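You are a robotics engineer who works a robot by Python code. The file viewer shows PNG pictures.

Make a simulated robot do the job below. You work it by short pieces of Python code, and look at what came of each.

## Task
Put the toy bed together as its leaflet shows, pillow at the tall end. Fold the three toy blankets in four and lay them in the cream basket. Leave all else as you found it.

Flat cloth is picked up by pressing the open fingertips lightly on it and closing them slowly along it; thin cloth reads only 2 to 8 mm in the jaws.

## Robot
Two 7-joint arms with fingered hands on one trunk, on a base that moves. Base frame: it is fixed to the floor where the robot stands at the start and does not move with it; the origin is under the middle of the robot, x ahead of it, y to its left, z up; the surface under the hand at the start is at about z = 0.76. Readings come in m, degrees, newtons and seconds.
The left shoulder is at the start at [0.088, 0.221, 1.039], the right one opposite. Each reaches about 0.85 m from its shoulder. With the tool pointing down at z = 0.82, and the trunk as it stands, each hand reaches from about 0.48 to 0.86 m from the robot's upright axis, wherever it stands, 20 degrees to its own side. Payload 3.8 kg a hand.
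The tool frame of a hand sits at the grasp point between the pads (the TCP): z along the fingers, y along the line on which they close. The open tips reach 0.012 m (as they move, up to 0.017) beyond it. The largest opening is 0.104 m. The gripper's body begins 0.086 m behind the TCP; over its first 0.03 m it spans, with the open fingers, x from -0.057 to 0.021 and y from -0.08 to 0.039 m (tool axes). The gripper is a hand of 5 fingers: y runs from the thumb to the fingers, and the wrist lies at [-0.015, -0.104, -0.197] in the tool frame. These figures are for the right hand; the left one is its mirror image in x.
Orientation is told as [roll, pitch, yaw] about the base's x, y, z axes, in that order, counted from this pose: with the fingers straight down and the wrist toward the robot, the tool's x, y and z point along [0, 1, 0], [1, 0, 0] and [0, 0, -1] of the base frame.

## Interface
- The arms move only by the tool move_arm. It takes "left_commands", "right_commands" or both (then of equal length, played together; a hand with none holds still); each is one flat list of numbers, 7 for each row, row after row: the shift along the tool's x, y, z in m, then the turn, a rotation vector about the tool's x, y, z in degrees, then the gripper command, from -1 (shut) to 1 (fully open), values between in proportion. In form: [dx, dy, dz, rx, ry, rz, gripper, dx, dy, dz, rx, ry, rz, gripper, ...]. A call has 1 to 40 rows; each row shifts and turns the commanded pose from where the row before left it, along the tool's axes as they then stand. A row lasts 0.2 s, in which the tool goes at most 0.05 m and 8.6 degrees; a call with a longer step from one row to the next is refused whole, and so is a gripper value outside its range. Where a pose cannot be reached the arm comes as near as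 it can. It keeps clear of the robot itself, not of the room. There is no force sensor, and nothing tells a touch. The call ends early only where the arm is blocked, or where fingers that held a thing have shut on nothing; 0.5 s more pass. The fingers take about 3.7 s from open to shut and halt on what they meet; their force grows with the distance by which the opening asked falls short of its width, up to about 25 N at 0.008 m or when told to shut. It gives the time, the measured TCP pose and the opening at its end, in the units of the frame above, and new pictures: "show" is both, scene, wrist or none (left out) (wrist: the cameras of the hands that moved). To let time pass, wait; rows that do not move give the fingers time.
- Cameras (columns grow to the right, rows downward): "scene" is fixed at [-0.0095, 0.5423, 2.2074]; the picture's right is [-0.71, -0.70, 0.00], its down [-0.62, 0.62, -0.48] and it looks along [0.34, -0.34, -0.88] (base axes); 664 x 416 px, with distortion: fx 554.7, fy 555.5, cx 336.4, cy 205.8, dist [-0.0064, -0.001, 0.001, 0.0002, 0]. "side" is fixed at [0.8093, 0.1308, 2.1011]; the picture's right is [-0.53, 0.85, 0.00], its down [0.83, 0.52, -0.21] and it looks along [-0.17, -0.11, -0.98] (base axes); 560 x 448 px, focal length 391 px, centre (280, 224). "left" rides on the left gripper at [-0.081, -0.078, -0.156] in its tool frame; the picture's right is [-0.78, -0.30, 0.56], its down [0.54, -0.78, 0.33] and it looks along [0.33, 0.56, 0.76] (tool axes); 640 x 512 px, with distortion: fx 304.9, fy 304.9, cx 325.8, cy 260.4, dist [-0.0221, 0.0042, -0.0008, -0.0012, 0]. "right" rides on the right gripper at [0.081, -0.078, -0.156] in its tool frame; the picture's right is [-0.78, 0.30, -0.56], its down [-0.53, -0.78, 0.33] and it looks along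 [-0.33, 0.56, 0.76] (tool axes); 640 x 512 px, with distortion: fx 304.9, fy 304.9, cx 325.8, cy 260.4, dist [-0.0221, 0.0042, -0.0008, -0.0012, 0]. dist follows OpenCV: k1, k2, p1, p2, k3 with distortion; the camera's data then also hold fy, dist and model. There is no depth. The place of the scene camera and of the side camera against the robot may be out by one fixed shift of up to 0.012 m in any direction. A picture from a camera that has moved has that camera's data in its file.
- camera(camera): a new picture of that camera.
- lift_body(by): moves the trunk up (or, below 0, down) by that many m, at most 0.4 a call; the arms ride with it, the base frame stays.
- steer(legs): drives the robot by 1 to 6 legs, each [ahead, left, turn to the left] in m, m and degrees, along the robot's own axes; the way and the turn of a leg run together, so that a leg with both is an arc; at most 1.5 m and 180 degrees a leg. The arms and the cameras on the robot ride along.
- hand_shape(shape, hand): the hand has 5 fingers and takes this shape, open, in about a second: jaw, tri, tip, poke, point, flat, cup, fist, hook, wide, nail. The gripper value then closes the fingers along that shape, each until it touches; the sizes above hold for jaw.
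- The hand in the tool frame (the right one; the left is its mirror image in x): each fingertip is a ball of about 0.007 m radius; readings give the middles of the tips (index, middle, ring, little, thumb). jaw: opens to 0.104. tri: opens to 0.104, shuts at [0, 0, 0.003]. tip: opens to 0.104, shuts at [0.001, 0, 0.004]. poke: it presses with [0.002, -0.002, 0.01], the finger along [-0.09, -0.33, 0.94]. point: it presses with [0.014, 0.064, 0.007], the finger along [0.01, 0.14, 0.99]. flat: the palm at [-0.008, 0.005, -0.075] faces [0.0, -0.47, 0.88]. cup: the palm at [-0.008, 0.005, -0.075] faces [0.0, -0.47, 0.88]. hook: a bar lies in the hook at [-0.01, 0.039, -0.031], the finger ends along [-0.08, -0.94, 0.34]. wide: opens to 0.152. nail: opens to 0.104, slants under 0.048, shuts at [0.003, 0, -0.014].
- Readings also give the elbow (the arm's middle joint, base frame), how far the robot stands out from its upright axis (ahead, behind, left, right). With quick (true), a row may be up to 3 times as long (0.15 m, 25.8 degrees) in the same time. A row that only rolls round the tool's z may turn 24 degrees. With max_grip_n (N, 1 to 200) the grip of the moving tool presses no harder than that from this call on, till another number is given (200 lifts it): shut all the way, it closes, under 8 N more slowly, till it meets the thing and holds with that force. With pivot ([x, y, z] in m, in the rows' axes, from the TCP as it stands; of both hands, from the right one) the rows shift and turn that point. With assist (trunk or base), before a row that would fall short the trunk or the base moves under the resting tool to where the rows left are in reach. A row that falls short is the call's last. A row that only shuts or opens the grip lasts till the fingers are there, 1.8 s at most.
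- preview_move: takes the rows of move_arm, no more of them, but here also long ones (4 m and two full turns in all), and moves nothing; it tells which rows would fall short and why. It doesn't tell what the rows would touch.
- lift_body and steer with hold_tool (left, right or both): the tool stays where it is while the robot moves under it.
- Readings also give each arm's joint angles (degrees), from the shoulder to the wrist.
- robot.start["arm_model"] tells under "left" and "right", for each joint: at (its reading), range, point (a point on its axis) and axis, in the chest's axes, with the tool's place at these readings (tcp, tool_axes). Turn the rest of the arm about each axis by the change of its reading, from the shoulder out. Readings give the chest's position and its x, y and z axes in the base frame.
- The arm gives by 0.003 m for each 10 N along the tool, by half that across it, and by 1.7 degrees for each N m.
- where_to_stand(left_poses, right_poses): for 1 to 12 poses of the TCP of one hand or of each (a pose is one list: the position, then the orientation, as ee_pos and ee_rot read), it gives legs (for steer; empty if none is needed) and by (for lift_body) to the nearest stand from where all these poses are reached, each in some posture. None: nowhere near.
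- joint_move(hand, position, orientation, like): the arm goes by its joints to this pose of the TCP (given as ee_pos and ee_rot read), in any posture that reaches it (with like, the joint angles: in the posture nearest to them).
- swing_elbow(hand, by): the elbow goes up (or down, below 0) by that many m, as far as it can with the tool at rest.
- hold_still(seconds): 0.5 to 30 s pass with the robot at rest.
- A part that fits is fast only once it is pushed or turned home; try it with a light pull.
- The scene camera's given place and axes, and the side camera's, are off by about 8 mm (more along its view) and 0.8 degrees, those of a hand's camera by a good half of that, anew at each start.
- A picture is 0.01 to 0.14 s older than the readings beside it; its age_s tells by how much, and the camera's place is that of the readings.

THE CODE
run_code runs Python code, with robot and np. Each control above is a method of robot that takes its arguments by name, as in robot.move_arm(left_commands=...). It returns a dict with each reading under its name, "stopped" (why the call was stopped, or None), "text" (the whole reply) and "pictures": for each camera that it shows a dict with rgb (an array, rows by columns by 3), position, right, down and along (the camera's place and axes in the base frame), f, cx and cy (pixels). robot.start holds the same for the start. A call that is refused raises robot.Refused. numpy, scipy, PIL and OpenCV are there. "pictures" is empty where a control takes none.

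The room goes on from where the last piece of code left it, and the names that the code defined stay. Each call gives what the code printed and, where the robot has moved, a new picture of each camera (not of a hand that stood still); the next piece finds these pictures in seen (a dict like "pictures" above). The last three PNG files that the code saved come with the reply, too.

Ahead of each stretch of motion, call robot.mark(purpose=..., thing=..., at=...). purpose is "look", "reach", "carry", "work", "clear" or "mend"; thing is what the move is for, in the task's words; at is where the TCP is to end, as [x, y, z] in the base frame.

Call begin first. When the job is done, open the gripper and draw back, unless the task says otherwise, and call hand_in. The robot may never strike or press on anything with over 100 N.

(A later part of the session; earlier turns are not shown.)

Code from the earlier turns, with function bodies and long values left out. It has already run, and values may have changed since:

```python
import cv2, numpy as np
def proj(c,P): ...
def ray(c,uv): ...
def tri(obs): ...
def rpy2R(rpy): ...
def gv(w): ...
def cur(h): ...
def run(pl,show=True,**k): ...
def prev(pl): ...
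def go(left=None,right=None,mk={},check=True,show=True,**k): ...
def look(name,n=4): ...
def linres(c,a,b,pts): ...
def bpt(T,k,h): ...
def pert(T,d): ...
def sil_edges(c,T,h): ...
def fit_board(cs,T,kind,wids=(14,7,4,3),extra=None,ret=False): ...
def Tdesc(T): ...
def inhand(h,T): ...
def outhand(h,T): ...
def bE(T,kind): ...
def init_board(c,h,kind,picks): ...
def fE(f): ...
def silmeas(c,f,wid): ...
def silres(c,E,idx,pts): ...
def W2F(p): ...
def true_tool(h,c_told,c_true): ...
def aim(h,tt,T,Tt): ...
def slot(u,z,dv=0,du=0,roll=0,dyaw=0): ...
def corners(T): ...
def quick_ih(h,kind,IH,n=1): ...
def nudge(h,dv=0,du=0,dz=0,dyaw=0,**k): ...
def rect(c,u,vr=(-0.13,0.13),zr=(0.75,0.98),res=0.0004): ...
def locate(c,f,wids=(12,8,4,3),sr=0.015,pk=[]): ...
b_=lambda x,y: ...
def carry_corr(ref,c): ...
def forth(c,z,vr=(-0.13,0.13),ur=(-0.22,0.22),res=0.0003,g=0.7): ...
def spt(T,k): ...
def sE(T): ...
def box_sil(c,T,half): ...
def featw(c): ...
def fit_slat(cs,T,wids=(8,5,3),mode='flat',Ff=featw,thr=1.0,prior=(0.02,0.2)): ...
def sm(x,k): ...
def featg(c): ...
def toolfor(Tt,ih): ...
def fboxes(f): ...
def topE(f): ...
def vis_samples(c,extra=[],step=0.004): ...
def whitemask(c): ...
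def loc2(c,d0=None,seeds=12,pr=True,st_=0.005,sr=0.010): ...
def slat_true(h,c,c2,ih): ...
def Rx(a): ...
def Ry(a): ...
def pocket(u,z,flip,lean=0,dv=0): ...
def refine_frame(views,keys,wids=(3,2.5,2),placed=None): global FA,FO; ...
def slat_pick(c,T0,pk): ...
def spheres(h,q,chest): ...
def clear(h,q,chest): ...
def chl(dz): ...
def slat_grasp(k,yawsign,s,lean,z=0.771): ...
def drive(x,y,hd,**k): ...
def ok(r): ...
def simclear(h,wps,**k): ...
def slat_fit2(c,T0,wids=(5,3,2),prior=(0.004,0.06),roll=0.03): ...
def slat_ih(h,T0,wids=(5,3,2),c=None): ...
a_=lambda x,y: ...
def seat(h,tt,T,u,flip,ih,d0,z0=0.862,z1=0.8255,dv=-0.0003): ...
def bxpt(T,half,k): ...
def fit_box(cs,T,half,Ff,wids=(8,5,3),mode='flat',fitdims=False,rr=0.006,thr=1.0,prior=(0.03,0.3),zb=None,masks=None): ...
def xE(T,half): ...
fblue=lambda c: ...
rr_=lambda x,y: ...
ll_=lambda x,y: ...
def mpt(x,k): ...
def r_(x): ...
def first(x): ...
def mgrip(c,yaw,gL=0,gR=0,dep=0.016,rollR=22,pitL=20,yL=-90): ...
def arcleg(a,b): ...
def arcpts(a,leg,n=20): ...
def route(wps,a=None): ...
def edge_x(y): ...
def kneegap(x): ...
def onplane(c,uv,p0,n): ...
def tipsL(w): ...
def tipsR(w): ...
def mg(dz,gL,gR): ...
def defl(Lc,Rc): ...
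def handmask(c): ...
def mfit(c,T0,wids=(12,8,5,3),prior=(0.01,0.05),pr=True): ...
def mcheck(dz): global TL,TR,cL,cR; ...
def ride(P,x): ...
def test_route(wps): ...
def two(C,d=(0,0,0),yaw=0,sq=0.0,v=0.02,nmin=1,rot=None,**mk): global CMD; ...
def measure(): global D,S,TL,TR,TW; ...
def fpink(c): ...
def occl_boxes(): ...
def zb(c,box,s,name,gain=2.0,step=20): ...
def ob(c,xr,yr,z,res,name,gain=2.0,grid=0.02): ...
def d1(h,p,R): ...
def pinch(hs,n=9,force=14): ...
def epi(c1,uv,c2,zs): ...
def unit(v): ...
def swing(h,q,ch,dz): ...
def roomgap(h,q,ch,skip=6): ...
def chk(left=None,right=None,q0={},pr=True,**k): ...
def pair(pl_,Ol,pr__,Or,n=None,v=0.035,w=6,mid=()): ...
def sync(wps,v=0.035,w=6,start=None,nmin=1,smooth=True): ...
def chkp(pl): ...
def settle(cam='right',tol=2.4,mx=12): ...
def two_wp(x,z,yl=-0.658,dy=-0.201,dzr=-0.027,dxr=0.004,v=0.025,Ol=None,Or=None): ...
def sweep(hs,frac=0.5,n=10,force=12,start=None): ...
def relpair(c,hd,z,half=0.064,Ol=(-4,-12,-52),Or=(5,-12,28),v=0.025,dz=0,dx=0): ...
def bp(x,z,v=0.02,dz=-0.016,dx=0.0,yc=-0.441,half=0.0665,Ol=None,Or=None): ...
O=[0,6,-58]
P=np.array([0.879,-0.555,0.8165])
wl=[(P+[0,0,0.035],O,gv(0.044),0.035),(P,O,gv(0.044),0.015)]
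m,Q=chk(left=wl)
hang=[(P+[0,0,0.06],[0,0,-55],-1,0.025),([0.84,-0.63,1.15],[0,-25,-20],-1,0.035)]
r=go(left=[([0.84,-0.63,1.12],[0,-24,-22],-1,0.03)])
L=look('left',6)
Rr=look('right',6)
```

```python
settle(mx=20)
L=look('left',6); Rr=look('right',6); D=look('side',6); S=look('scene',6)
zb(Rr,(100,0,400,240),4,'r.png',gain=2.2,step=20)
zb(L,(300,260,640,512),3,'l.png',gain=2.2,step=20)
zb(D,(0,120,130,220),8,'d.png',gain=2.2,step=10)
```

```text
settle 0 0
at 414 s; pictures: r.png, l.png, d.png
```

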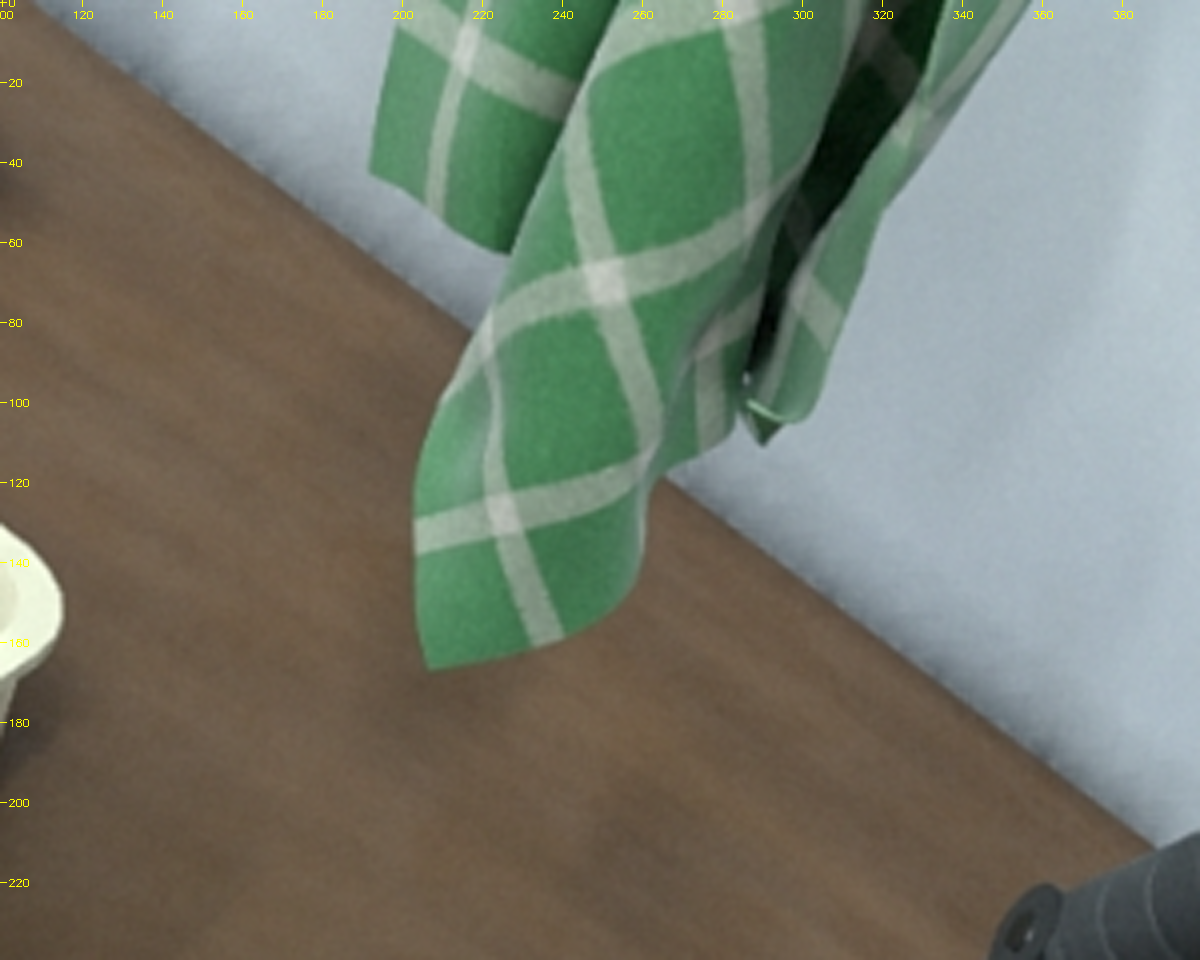

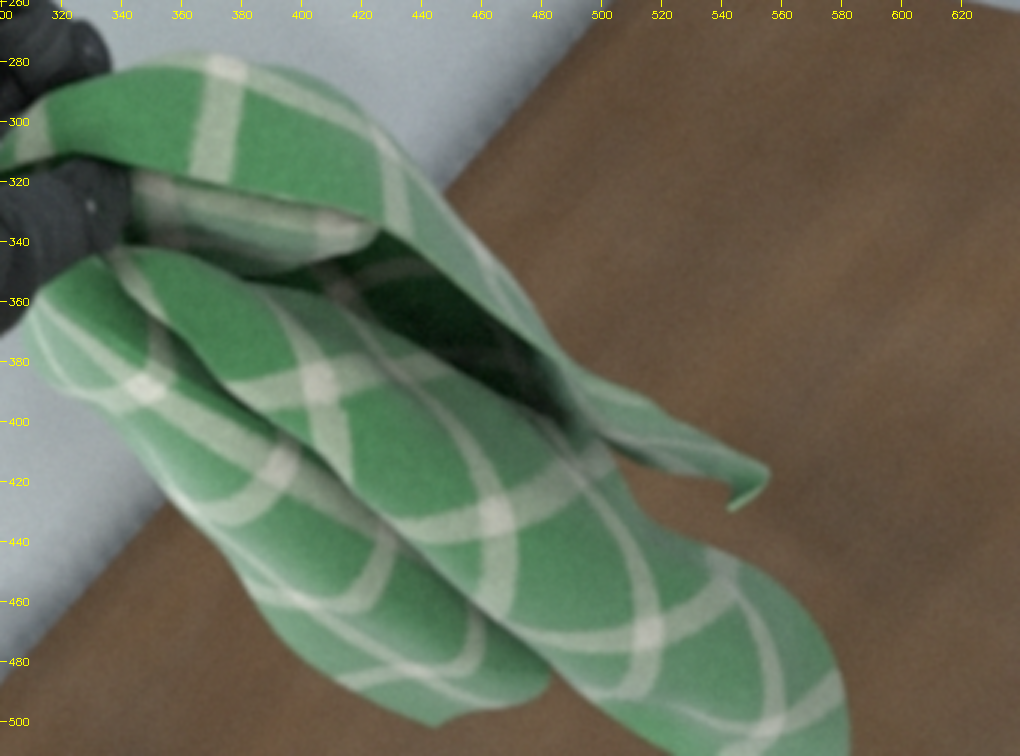

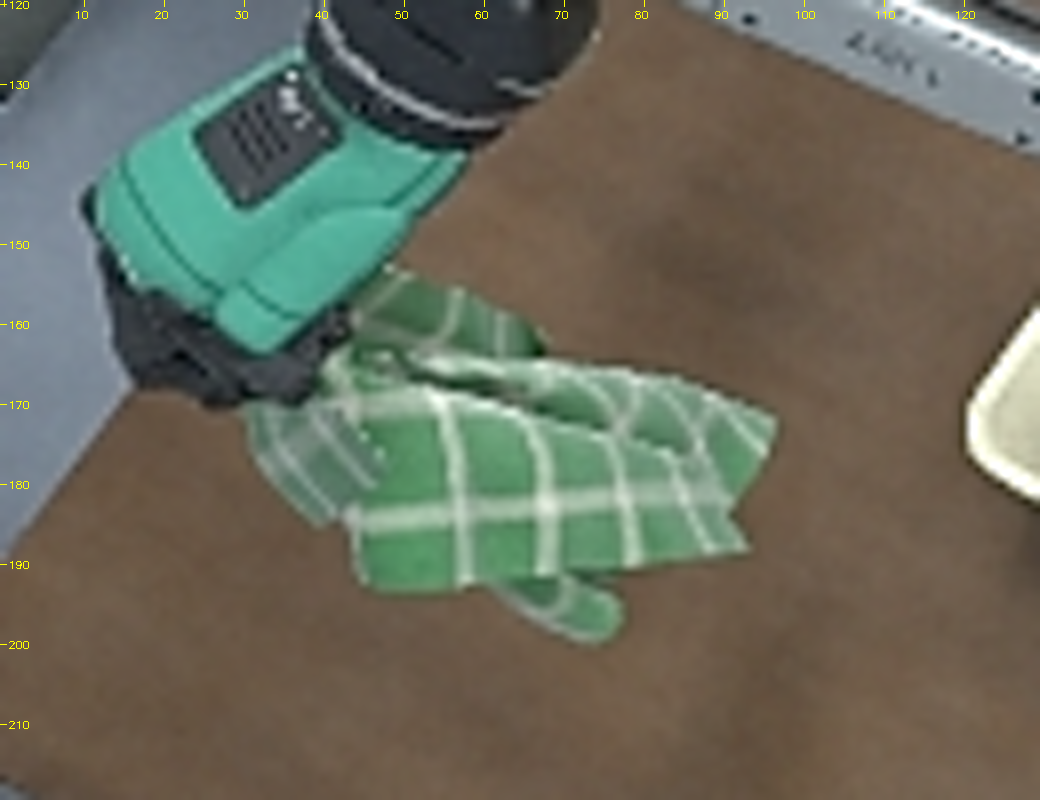

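```python
for a,b in [((225.5,127.5),(557,501)),((250,70),(516,471)),((262,116),(541,451)),((236,160.5),(578,487)),((286,0),(465,432)),((291,111),(543,429)),((192.5,43),(444,501)),((298,104),(556,417))]:
    p,e=tri([(Rr,a),(L,b)]); print(a,b,p.round(4),e,proj(D,p).round(1))
for a,b in[((206.5,167),(96.5,172.5)),((192.5,43),(93,188)),((203,133),(94.5,176))]:
    p,e=tri([(Rr,a),(D,b)]); print(a,b,p.round(4),e,proj(L,p).round(1))
print(Rr['position'],L['position'])
```

```text
(225.5, 127.5) (557, 501) [ 0.7656 -0.6357  0.895 ] [[2.7, 1.3], [-1.3, 3.2]] [[ 88.5 166.4]]
(250, 70) (516, 471) [ 0.778  -0.6317  0.9475] [[2.5, 1.5], [-1.3, 2.9]] [[ 79.  164.3]]
(262, 116) (541, 451) [ 0.7869 -0.6552  0.9156] [[2.1, 1.1], [-1.2, 2.5]] [[ 76.5 166.3]]
(236, 160.5) (578, 487) [ 0.7699 -0.6555  0.8675] [[2.0, 0.9], [-1.0, 2.3]] [[ 86.9 167.3]]
(286, 0) (465, 432) [ 0.794  -0.6292  1.0013] [[0.5, 0.4], [-0.3, 0.5]] [[ 67.2 162.5]]
(291, 111) (543, 429) [ 0.7893 -0.6716  0.9359] [[-1.5, -0.8], [0.9, -1.7]] [[ 68.6 162. ]]
(192.5, 43) (444, 501) [ 0.8083 -0.5679  0.9183] [[1.9, 1.3], [-0.9, 2.1]] [[ 93.5 185.4]]
(298, 104) (556, 417) [ 0.7827 -0.6789  0.9495] [[3.3, 1.6], [-2.0, 3.8]] [[ 65.8 157.6]]
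(206.5, 167) (96.5, 172.5) [ 0.7658 -0.6321  0.8413] [[1.1, -0.1], [0.4, 0.0]] [[570.1 521.4]]
(192.5, 43) (93, 188) [ 0.8151 -0.5643  0.9156] [[1.6, 0.0], [0.5, 0.0]] [[436.5 498.8]]
(203, 133) (94.5, 176) [ 0.7791 -0.6141  0.8655] [[2.7, -0.2], [0.8, 0.0]] [[532.  513.9]]
[ 0.50857844 -0.70298589  1.07251587] [ 0.681604   -0.64965595  1.22705239]
at 414 s; pictures: none, as the robot has not moved
```

```python
X1=np.array([0.7656,-0.6357,0.893])
for uv in [(225.5,127.5),(206.5,167),(203,133),(236,160.5)]:
    d=ray(Rr,uv)[0]; print(uv,[ (Rr['position']+d*t).round(3).tolist() for t in(0.31,0.32,0.33,0.34,0.35)])
for dz in(0,0.06):
  for O in([60,0,0],[75,0,0],[90,0,0],[75,0,-20],[90,0,-20],[90,0,15],[105,0,0]):
    P=np.array([0.765,-0.636,0.868+dz]); R=rpy2R(O)
    print(dz,O,end=' '); m,Q=chk(right=[(P-R[:,2]*0.05,O,gv(0.04)),(P,O,gv(0.04))])
print(robot.start['arm_model']['right'])
```

```text
(225.5, 127.5) [[0.757, -0.635, 0.9], [0.765, -0.633, 0.895], [0.773, -0.631, 0.889], [0.781, -0.629, 0.884], [0.789, -0.627, 0.878]]
(206.5, 167) [[0.734, -0.64, 0.869], [0.741, -0.638, 0.863], [0.748, -0.636, 0.856], [0.756, -0.634, 0.849], [0.763, -0.632, 0.843]]
(203, 133) [[0.746, -0.623, 0.889], [0.753, -0.621, 0.883], [0.761, -0.618, 0.877], [0.768, -0.615, 0.872], [0.776, -0.613, 0.866]]
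(236, 160.5) [[0.75, -0.657, 0.883], [0.757, -0.656, 0.877], [0.765, -0.654, 0.871], [0.773, -0.653, 0.865], [0.781, -0.651, 0.858]]
0 [60, 0, 0] 10 rows; gaps L,R,between, -err [ 0.176  0.091  0.144 -0.   ] {'right': ([87.0, 41.0, -80.0, 93.0, 104.0, -25.0, 39.0], [0.38, -0.98, 0.97])}
0 [75, 0, 0] 12 rows; gaps L,R,between, -err [ 0.176  0.03   0.162 -0.   ] {'right': ([69.0, 37.0, -63.0, 89.0, 120.0, -27.0, 21.0], [0.36, -0.97, 0.91])}
0 [90, 0, 0] 14 rows; gaps L,R,between, -err [ 0.176 -0.031  0.173 -0.   ] {'right': ([53.0, 27.0, -44.0, 84.0, 125.0, -34.0, 10.0], [0.34, -0.92, 0.84])}
0 [75, 0, -20] 12 rows; gaps L,R,between, -err [ 0.176  0.021  0.169 -0.   ] {'right': ([65.0, 42.0, -65.0, 106.0, 31.0, -18.0, 111.0], [0.34, -0.98, 0.9])}
0 [90, 0, -20] 14 rows; gaps L,R,between, -err [ 0.176 -0.026  0.181 -0.   ] {'right': ([51.0, 36.0, -54.0, 101.0, 38.0, -4.0, 100.0], [0.31, -0.95, 0.85])}
0 [90, 0, 15] 15 rows; gaps L,R,between, -err [ 0.176 -0.015  0.166 -0.   ] {'right': ([60.0, 18.0, -40.0, 65.0, 126.0, -59.0, 4.0], [0.39, -0.89, 0.86])}
0 [105, 0, 0] 16 rows; gaps L,R,between, -err [ 0.176 -0.07   0.179 -0.   ] {'right': ([42.0, 14.0, -28.0, 77.0, 125.0, -44.0, 5.0], [0.33, -0.86, 0.8])}
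0.06 [60, 0, 0] 10 rows; gaps L,R,between, -err [ 0.176  0.118  0.114 -0.   ] {'right': ([93.0, 41.0, -79.0, 95.0, 103.0, -30.0, 46.0], [0.38, -0.99, 1.0])}
0.06 [75, 0, 0] 12 rows; gaps L,R,between, -err [ 0.176  0.064  0.143 -0.   ] {'right': ([78.0, 40.0, -67.0, 93.0, 118.0, -26.0, 32.0], [0.37, -0.98, 0.94])}
0.06 [90, 0, 0] 14 rows; gaps L,R,between, -err [ 0.176 -0.002  0.159 -0.   ] {'right': ([60.0, 32.0, -48.0, 90.0, 124.0, -30.0, 21.0], [0.35, -0.95, 0.87])}
0.06 [75, 0, -20] 12 rows; gaps L,R,between, -err [ 0.176  0.056  0.148 -0.   ] {'right': ([75.0, 44.0, -67.0, 110.0, 36.0, -23.0, 115.0], [0.35, -0.99, 0.93])}
0.06 [90, 0, -20] 14 rows; gaps L,R,between, -err [ 0.176 -0.011  0.168 -0.   ] {'right': ([55.0, 37.0, -52.0, 107.0, 36.0, -12.0, 107.0], [0.32, -0.96, 0.86])}
0.06 [90, 0, 15] 15 rows; gaps L,R,between, -err [ 0.176  0.002  0.152 -0.   ] {'right': ([64.0, 22.0, -41.0, 72.0, 126.0, -56.0, 13.0], [0.39, -0.91, 0.87])}
0.06 [105, 0, 0] 16 rows; gaps L,R,between, -err [ 0.176 -0.053  0.17  -0.   ] {'right': ([47.0, 19.0, -32.0, 85.0, 124.0, -38.0, 15.0], [0.34, -0.88, 0.81])}
{'at': [98.29, 65.5, -47.82, 114.05, -105.0, 97.36, -139.22], 'range': [[-66.0, 170.0], [-23.0, 147.0], [-147.0, 147.0], [2.0, 144.0], [-164.0, 164.0], [-115.0, 115.0], [-172.0, 172.0]], 'point': [[0.0396, -0.152, 0.0002], [0.0396, -0.2211, 0.0002], [0.0756, -0.3008, 0.0054], [0.1763, -0.4777, 0.0402], [0.2314, -0.4302, 0.1215], [0.3102, -0.2849, 0.2712], [0.3538, -0.2848, 0.2376]], 'axis': [[0.0, -1.0, 0.0], [0.1444, 0.0, -0.9895], [0.4104, -0.9099, 0.0599], [-0.7116, -0.2785, 0.6451], [0.3536, 0.6515, 0.6713], [-0.4024, 0.7537, -0.5196], [0.7922, 0.0022, -0.6103]], 'slides': [False, False, False, False, False, False, False], 'tcp': [0.4632, -0.2696, 0.1087], 'tool_axes': [[-0.005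, 1.0, -0.0029], [0.9641, 0.0056, 0.2654], [0.2654, -0.0015, -0.9641]]}
at 414 s; pictures: none, as the robot has not moved
```

```python
Og=[70,12,8]; R=rpy2R(Og); K=np.array([0.758,-0.634,0.872]); P=K-R[:,2]*0.003
print(R.round(2))
pre=P-R[:,2]*0.05+[0,0,-0.02]
wr=[(pre,Og,gv(0.04),0.04)]
chk(right=wr+[(P,Og,gv(0.04))])
robot.mark(purpose='reach',thing='green toy blanket (hanging corner)',at=P.tolist())
R0=Rr
r=go(right=wr)
settle()
L=look('left',6); Rr=look('right',6)
zb(Rr,(120,120,440,440),3,'r.png',gain=2.2,step=20)
```

```text
[[ 0.15  0.97 -0.2 ]
 [ 0.37  0.14  0.92]
 [ 0.92 -0.21 -0.33]]
12 rows; gaps L,R,between, -err [ 0.176  0.062  0.145 -0.   ] {'right': ([79.0, 35.0, -68.0, 82.0, 119.0, -44.0, 30.0], [0.39, -0.96, 0.94])}
Traceback (most recent call last):
  File "code11", line 43, in plan
    fs={h:dense(h,w_,start=start.get(h),**k) for h,w_ in(('left',left),('right',right)) if w_}
          ~~~~~^^^^^^^^^^^^^^^^^^^^^^^^^^^^^
  File "code11", line 19, in dense
    p,R=start if start is not None else cur(h); g=GRIP[h]
                                        ~~~^^^
  File "code11", line 15, in cur
    r=STATE['r']; return np.array(r[h+'_ee_pos']),rpy2R(r[h+'_ee_rot'])
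                                                  ~~~~~^^^^^^^^^^^^^^^^
  File "code6", line 20, in rpy2R
    def rpy2R(rpy): return Rot.from_euler('xyz',rpy,degrees=True).as_matrix()@R0
                           ~~~~~~~~~~~~~~~~~~~~~~~~~~~~~~~~~~~~~~~~~~~~~~~~~~^~~
ValueError: matmul: Input operand 1 does not have enough dimensions (has 0, gufunc core with signature (n?,k),(k,m?)->(n?,m?) requires 1)
at 414 s; pictures: none, as the robot has not moved
```

```python
Rprev=R0
R0=np.array([[0,1,0],[1,0,0],[0,0,-1]],float)
print(np.allclose(rpy2R(Og),R))
r=go(right=wr)
settle()
L=look('left',6); Rr=look('right',6)
zb(Rr,(120,120,440,440),3,'r.png',gain=2.2,step=20)
```

```text
True
11 rows: ['every row is in reach']
t 416.5 stopped: None base [0.1781, -0.5282, -15.4] chest [0.223, -0.5387, 1.0532]
  left [0.8396, -0.6294, 1.1202] [0.3, -24.3, -22.1] w 0.0029 q [125.1, 35.1, -79.3, 92.4, 58.7, -72.9, 53.6] elb [0.587, -0.2601, 1.1331]
  right [0.7681, -0.6831, 0.8698] [70.1, 12.2, 8.2] w 0.0392 q [86.4, 37.6, -76.9, 75.3, 134.7, -45.5, 18.5] elb [0.3891, -0.975, 0.9669]
   ["right joints allow a turn about the tool's z of: [90.0, -70.0]"]
settle 3 0
at 417 s; pictures: scene, right, side, r.png
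```

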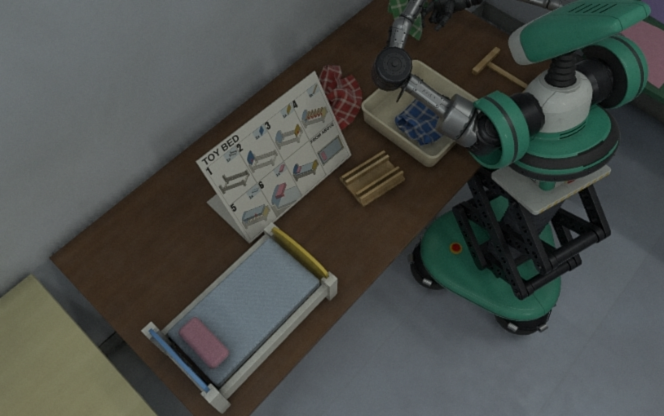

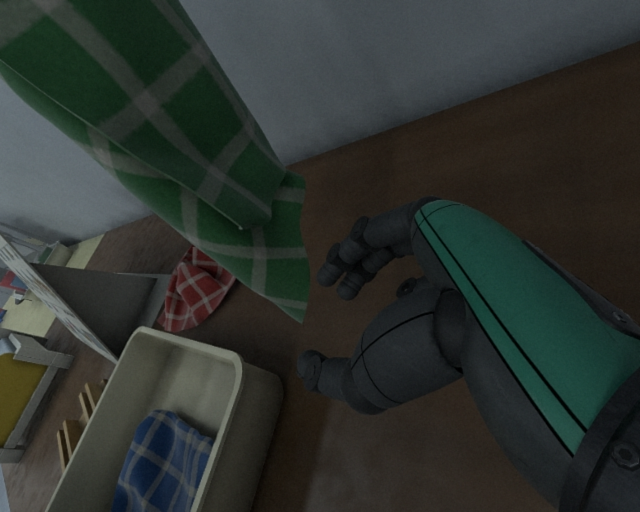

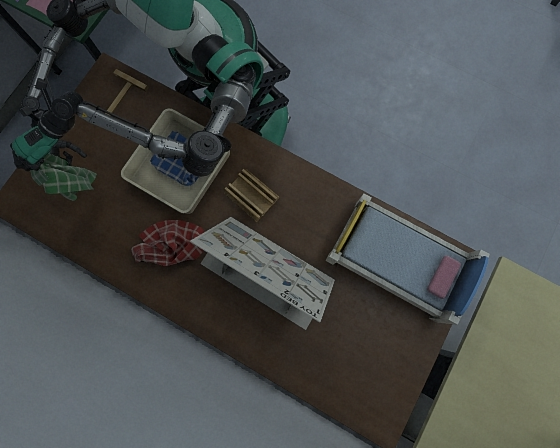

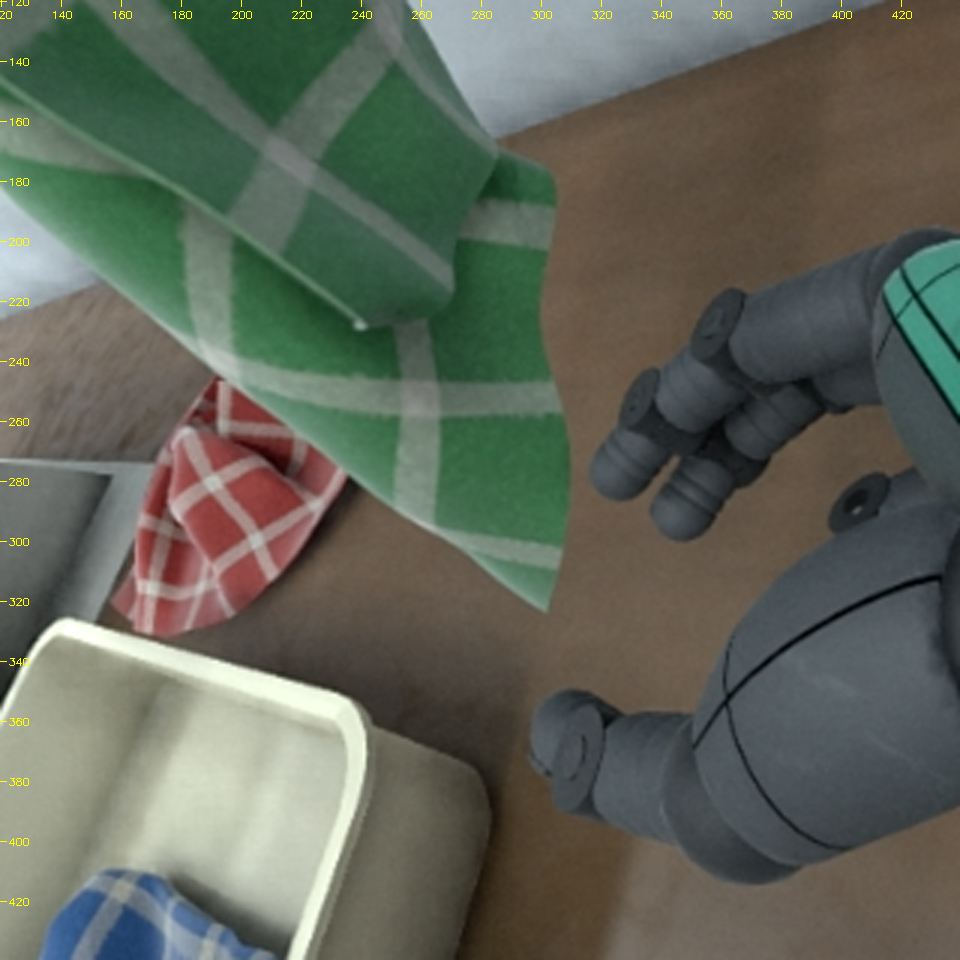

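```python
for n_,a,b in [('K1',(206.5,167),(302,323)),('E2',(236,160.5),(306.5,305)),('e2',(259,138),(305,252)),('X3',(262,116),(259,253)),('X1',(225.5,127.5),(258,293)),('e3',(277,110),(304,195)),('K4',(286,100),(240,228)),('K4b',(298,104),(271,214))]:
    p,e=tri([(Rprev,a),(Rr,b)]); print(n_,p.round(4),e,((p-cur('right')[0])@cur('right')[1]).round(3))
```

```text
K1 [ 0.7696 -0.6303  0.8364] [[0.0, 0.5], [-0.4, -0.4]] [-0.011  0.016  0.059]
E2 [ 0.7787 -0.6521  0.8594] [[0.0, 0.5], [-0.5, -0.5]] [0.003 0.017 0.03 ]
e2 [ 0.8098 -0.6563  0.8794] [[0.0, -0.5], [0.5, 0.5]] [0.025 0.042 0.013]
X3 [ 0.7935 -0.6519  0.9112] [[-0.0, 0.1], [-0.1, -0.1]] [0.053 0.02  0.01 ]
X1 [ 0.7758 -0.6305  0.8867] [[-0.0, 0.6], [-0.6, -0.6]] [0.036 0.011 0.041]
e3 [ 0.8467 -0.654   0.8973] [[-0.2, 1.3], [-1.3, -1.5]] [0.048 0.074 0.002]
K4 [ 0.7959 -0.664   0.937 ] [[-0.3, 1.4], [-1.7, -1.7]] [ 0.073  0.015 -0.01 ]
K4b [ 0.8086 -0.6747  0.9326] [[-1.0, 4.6], [-5.8, -5.8]] [ 0.067  0.027 -0.021]
at 417 s; pictures: none, as the robot has not moved
```

```python
Og=[78,10,8]; R=rpy2R(Og); K=np.array([0.7718,-0.6304,0.8535]); P=K-R[:,2]*0.003
wr=[(P-R[:,2]*0.03+[0,0,-0.004],Og,gv(0.032),0.02),(P,Og,gv(0.032),0.015)]
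chk(right=wr)
r=go(right=wr,show=False)
Rr=look('right',3)
zb(Rr,(200,200,440,420),4,'r.png',gain=2.2,step=20)
```

```text
5 rows; gaps L,R,between, -err [ 0.175  0.021  0.19  -0.   ] {'right': ([69.0, 29.0, -57.0, 75.0, 120.0, -45.0, 22.0], [0.39, -0.94, 0.9])}
5 rows: ['every row is in reach']
at 419 s; pictures: scene, right, side, r.png
```

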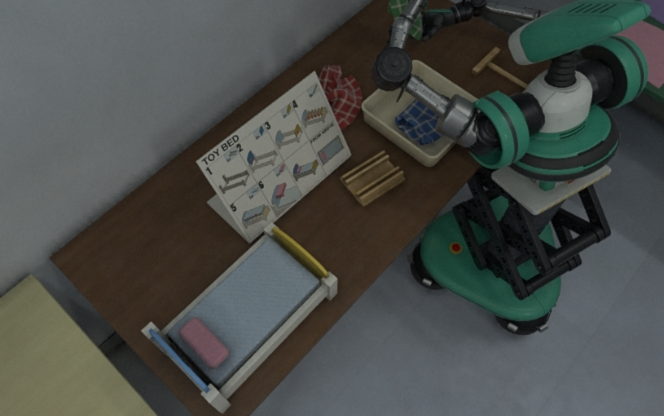

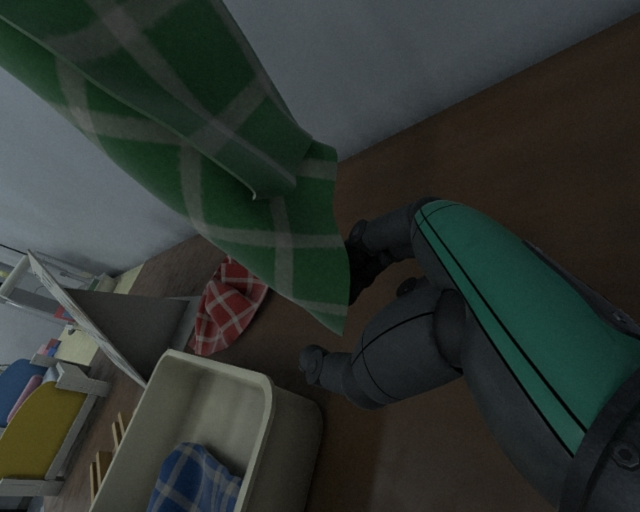

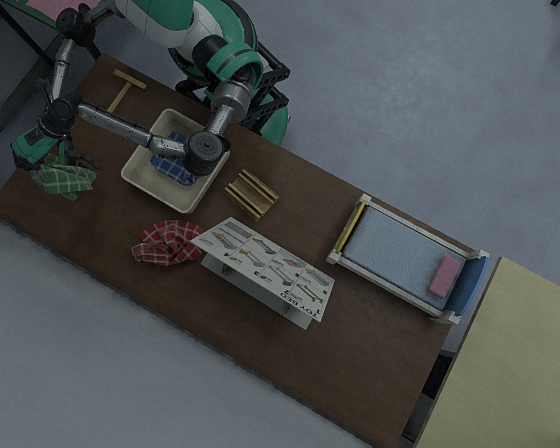

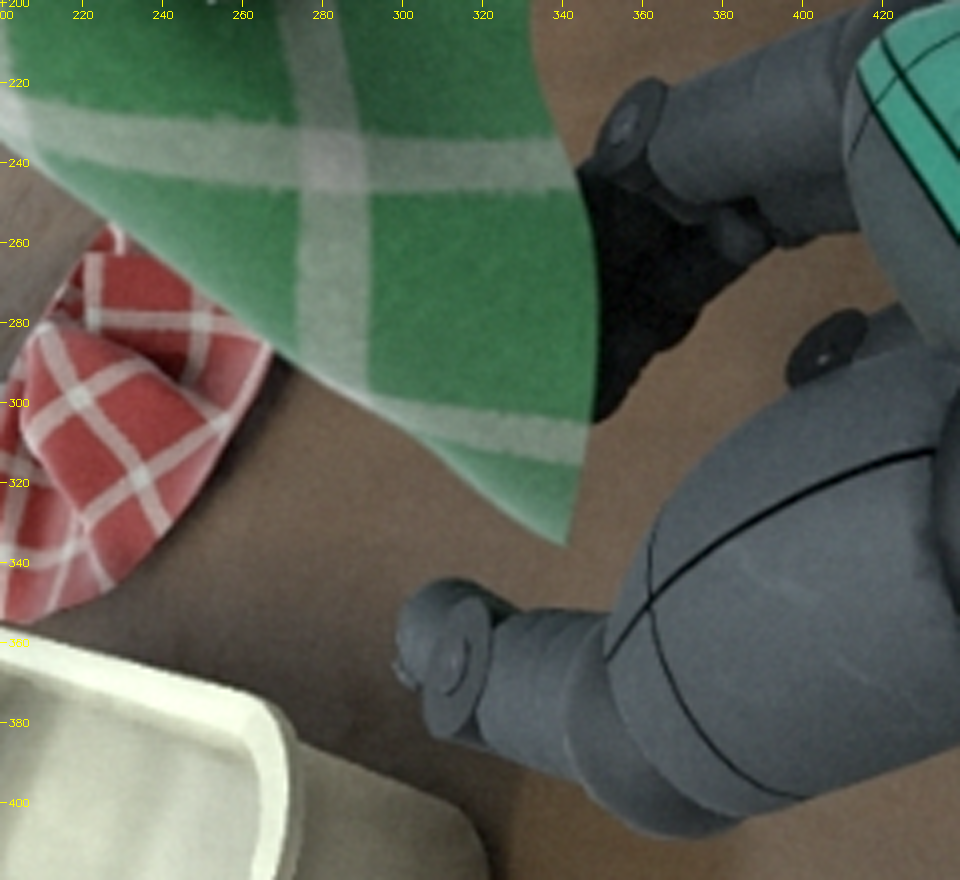

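```python
r=pinch('right',n=4,force=12); d1('right',P,R)
Rr=look('right',3)
zb(Rr,(200,200,440,420),4,'r.png',gain=2.2,step=20)
for Or in([15,0,20],[15,10,20],[25,10,20],[30,15,10],[10,-10,25]):
  for z in(1.17,):
    wps=[([0.85,-0.585,1.07],[0,-20,-22],[0.79,-0.70,0.91],[62,10,10]),([0.85,-0.56,1.01],[-5,-14,-15],[0.80,-0.745,1.03],[40,10,15]),([0.84,-0.59,0.98],[-15,-8,-5],[0.80,-0.73,z],Or)]
    pl=sync(wps); print(Or,z); chkp(pl)
```

```text
right dp [ 0.8  0.5 -0.6] dR [-0.4 -0.2 -0.2] w 0.0 tips [[9.6, 1.8, 3.6], [-1.6, -4.5, 3.3]]
[15, 0, 20] 1.17
13 rows; gaps L,R,between, -err [ 0.134  0.033  0.101 -0.   ] {'left': ([111.0, 44.0, -79.0, 99.0, 60.0, -73.0, 72.0], [0.59, -0.22, 1.07]), 'right': ([130.0, 8.0, -68.0, 31.0, 99.0, -89.0, 0.0], [0.45, -0.84, 1.18])}
hand distance [0.185  0.2747 0.2394]
[15, 10, 20] 1.17
12 rows; gaps L,R,between, -err [ 0.134  0.033  0.094 -0.018] {'left': ([111.0, 44.0, -79.0, 99.0, 60.0, -73.0, 72.0], [0.59, -0.22, 1.07]), 'right': ([136.0, -6.0, -71.0, 4.0, 99.0, -97.0, -9.0], [0.45, -0.77, 1.2])}
hand distance [0.1849 0.2747 0.2394]
[25, 10, 20] 1.17
12 rows; gaps L,R,between, -err [ 0.134  0.033  0.095 -0.02 ] {'left': ([111.0, 44.0, -79.0, 99.0, 60.0, -73.0, 72.0], [0.59, -0.22, 1.07]), 'right': ([134.0, -4.0, -67.0, 4.0, 103.0, -98.0, -5.0], [0.45, -0.78, 1.19])}
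hand distance [0.1857 0.2747 0.2394]
[30, 15, 10] 1.17
12 rows; gaps L,R,between, -err [ 0.134  0.033  0.094 -0.018] {'left': ([111.0, 44.0, -79.0, 99.0, 60.0, -73.0, 72.0], [0.59, -0.22, 1.07]), 'right': ([131.0, 4.0, -68.0, 20.0, 103.0, -96.0, 15.0], [0.45, -0.82, 1.18])}
hand distance [0.1857 0.2747 0.2394]
[10, -10, 25] 1.17
14 rows; gaps L,R,between, -err [ 0.134  0.033  0.1   -0.   ] {'left': ([110.0, 44.0, -79.0, 99.0, 60.0, -73.0, 72.0], [0.59, -0.22, 1.07]), 'right': ([125.0, 19.0, -65.0, 52.0, 97.0, -79.0, 1.0], [0.44, -0.9, 1.15])}
hand distance [0.1838 0.2747 0.2394]
at 422 s; pictures: scene, right, side, r.png
```

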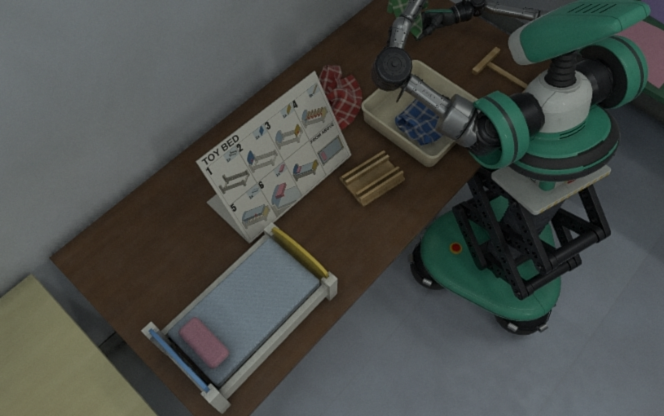

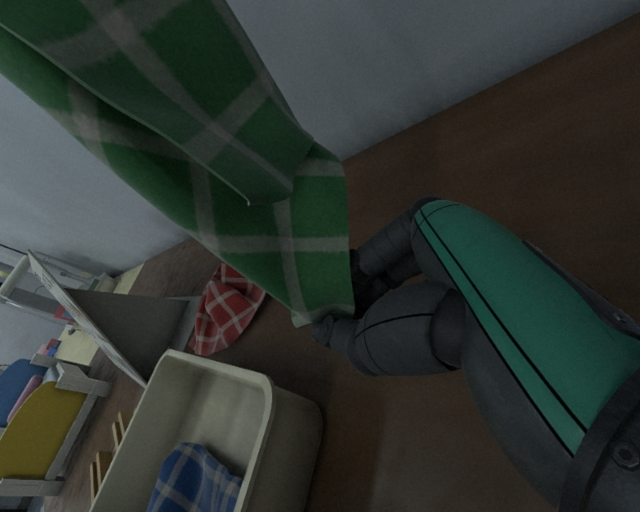

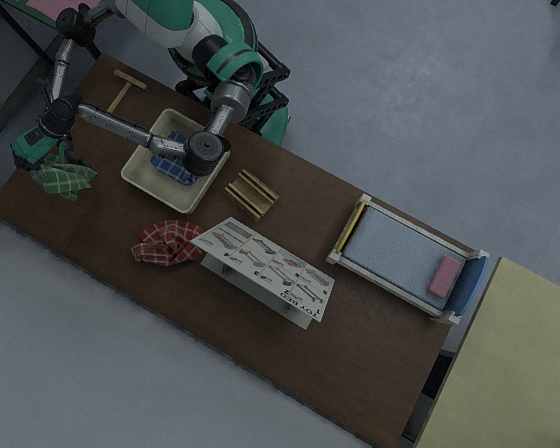

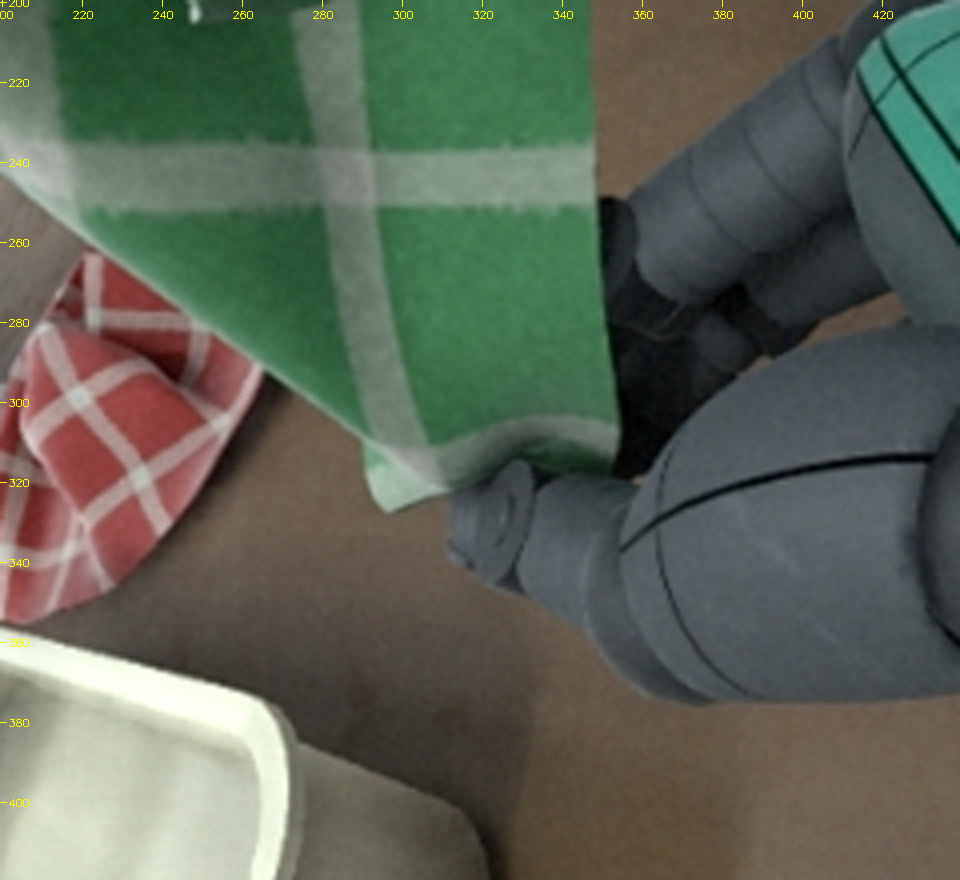

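```python
wps=[([0.845,-0.595,1.075],[0,-20,-22],[0.78,-0.70,0.905],[64,10,10]),([0.835,-0.60,1.01],[-8,-14,-15],[0.765,-0.785,1.02],[42,10,15]),([0.81,-0.655,0.975],[-22,-8,-2],[0.745,-0.80,1.16],[16,4,18])]
pl=sync(wps,v=0.03); m=chkp(pl)
assert m[3]>-0.002 and prev(pl)
robot.mark(purpose='work',thing='green toy blanket (hand over to hang by a corner)',at=[0.745,-0.80,1.16])
r=run(pl)
L=look('left',3); Rr=look('right',3)
zb(Rr,(0,200,440,512),3,'r.png',gain=2.2,step=20)
zb(L,(200,0,640,512),2,'l.png',gain=2.2,step=20)
```

```text
14 rows; gaps L,R,between, -err [ 0.133  0.033  0.111 -0.   ] {'left': ([109.0, 37.0, -79.0, 101.0, 55.0, -73.0, 85.0], [0.6, -0.25, 1.06]), 'right': ([128.0, 26.0, -67.0, 51.0, 102.0, -94.0, 7.0], [0.42, -0.93, 1.16])}
hand distance [0.1873 0.2747 0.2439]
14 rows: ['every row is in reach']
t 425.6 stopped: None base [0.1781, -0.5282, -15.4] chest [0.2233, -0.5387, 1.0527]
  left [0.8092, -0.6558, 0.9769] [-22.5, -7.9, -2.0] w 0.0029 q [110.2, 37.6, -80.0, 101.1, 55.7, -72.3, 86.3] elb [0.5989, -0.252, 1.0671]
  right [0.7454, -0.8017, 1.1578] [15.9, 4.0, 18.2] w 0.0 q [133.8, 27.4, -82.1, 51.7, 113.6, -88.7, 5.1] elb [0.4029, -0.9302, 1.1748]
   ["left joints allow a turn about the tool's z of: [150.0, -120.0]", "right joints allow a turn about the tool's z of: [80.0, -30.0]"]
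at 426 s; pictures: scene, right, left, side, r.png, l.png
```

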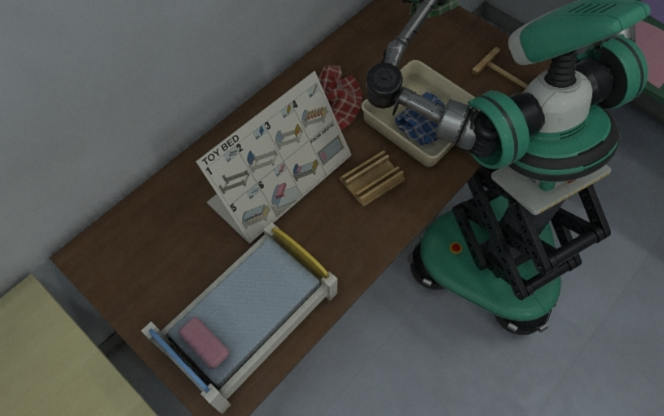

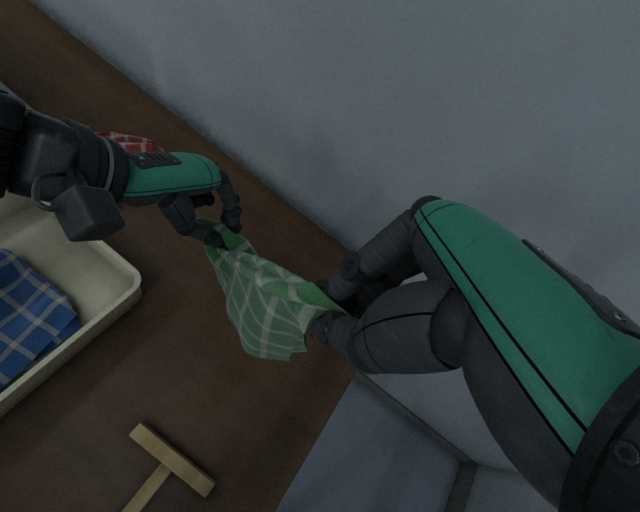

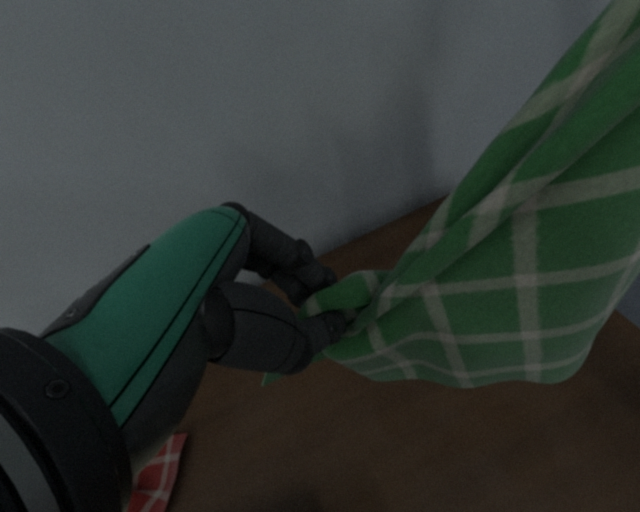

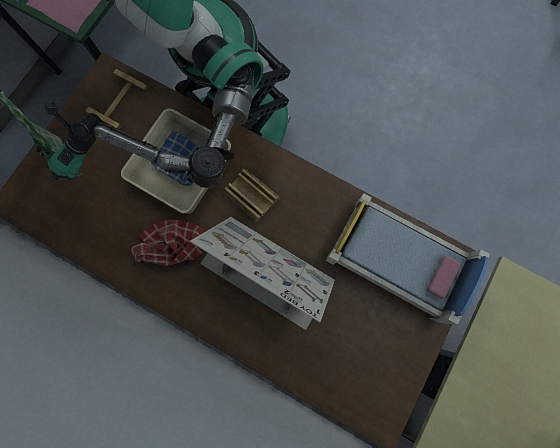

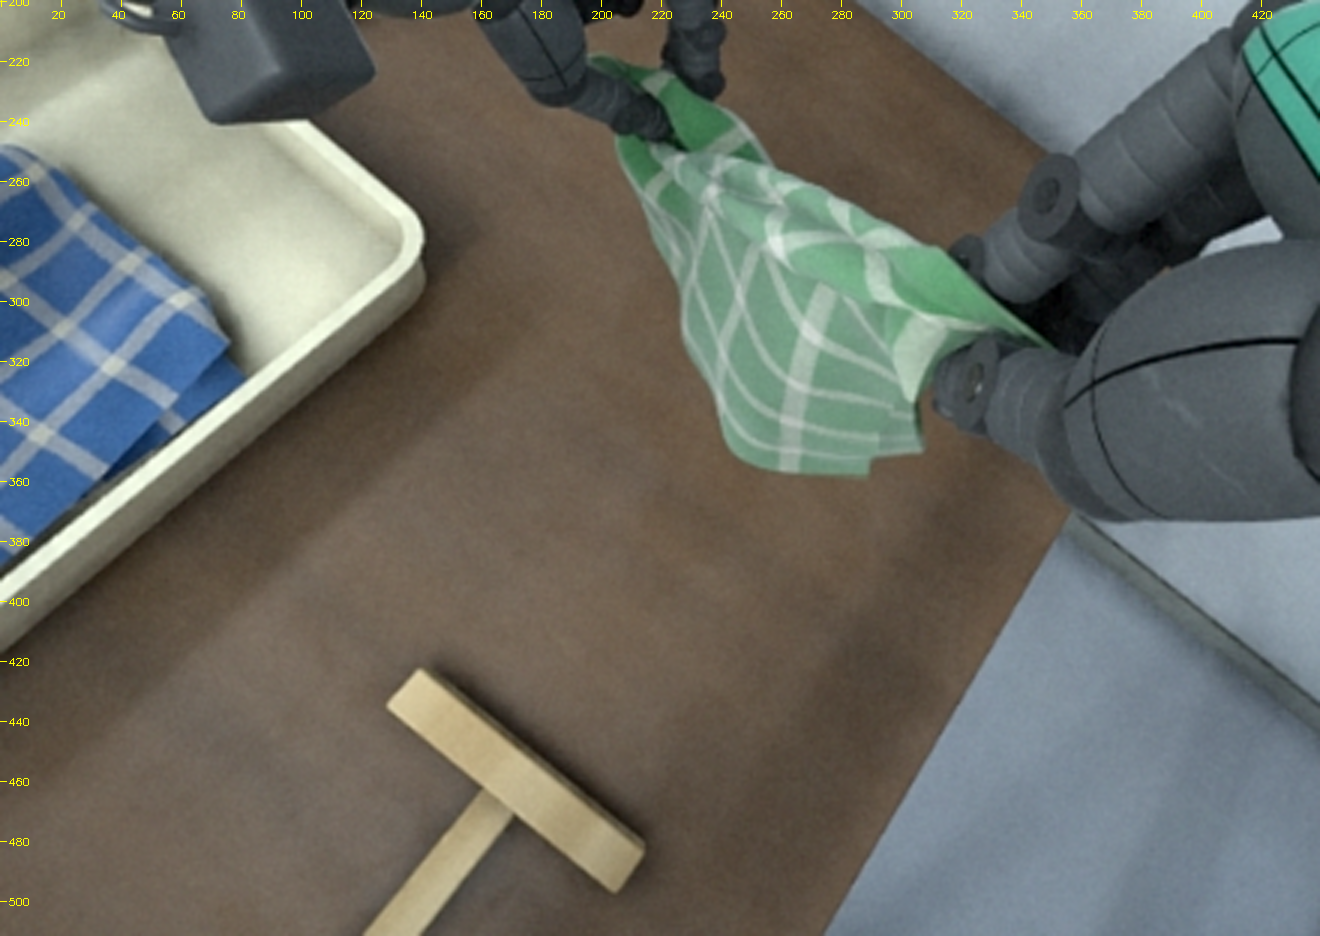

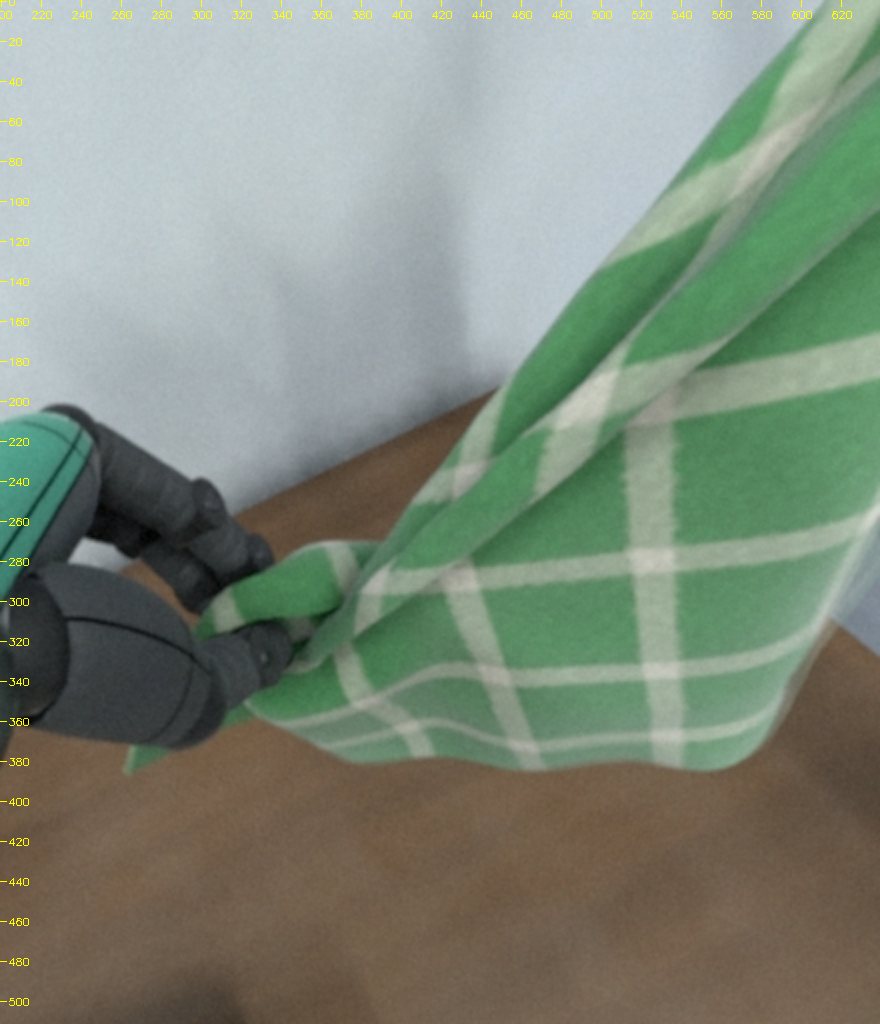

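```python
robot.mark(purpose='clear',thing='green toy blanket (left hand lets go)',at=[0.77,-0.62,0.97])
p0,Rl=cur('left')
r=go(left=[(p0,Rl,gv(0.036))],nmin=6,show=False)
wl=[([0.775,-0.62,0.965],[-35,-8,0],gv(0.036),0.02)]
chk(left=wl)
r=go(left=wl)
settle(mx=25)
L=look('left',5); Rr=look('right',5)
zb(Rr,(120,200,440,512),3,'r.png',gain=2.2,step=20)
zb(L,(200,0,640,512),2,'l.png',gain=2.2,step=20)
```

```text
6 rows: ['every row is in reach']
4 rows; gaps L,R,between, -err [ 0.127  0.299  0.112 -0.   ] {'left': ([103.0, 53.0, -76.0, 118.0, 51.0, -63.0, 97.0], [0.57, -0.18, 1.04])}
4 rows: ['every row is in reach']
t 429.2 stopped: None base [0.1782, -0.5282, -15.4] chest [0.223, -0.5386, 1.053]
  left [0.7741, -0.6204, 0.9652] [-34.8, -8.0, 0.2] w 0.036 q [104.2, 52.6, -78.0, 117.8, 51.5, -63.2, 97.7] elb [0.5679, -0.1819, 1.0439]
  right [0.7447, -0.8018, 1.1593] [16.2, 3.9, 18.2] w 0.0 q [133.8, 27.4, -81.9, 51.6, 113.8, -88.7, 5.1] elb [0.4029, -0.9302, 1.1748]
   ["left joints allow a turn about the tool's z of: [40.0, -100.0]"]
settle 24 43636
at 432 s; pictures: scene, left, side, r.png, l.png
```

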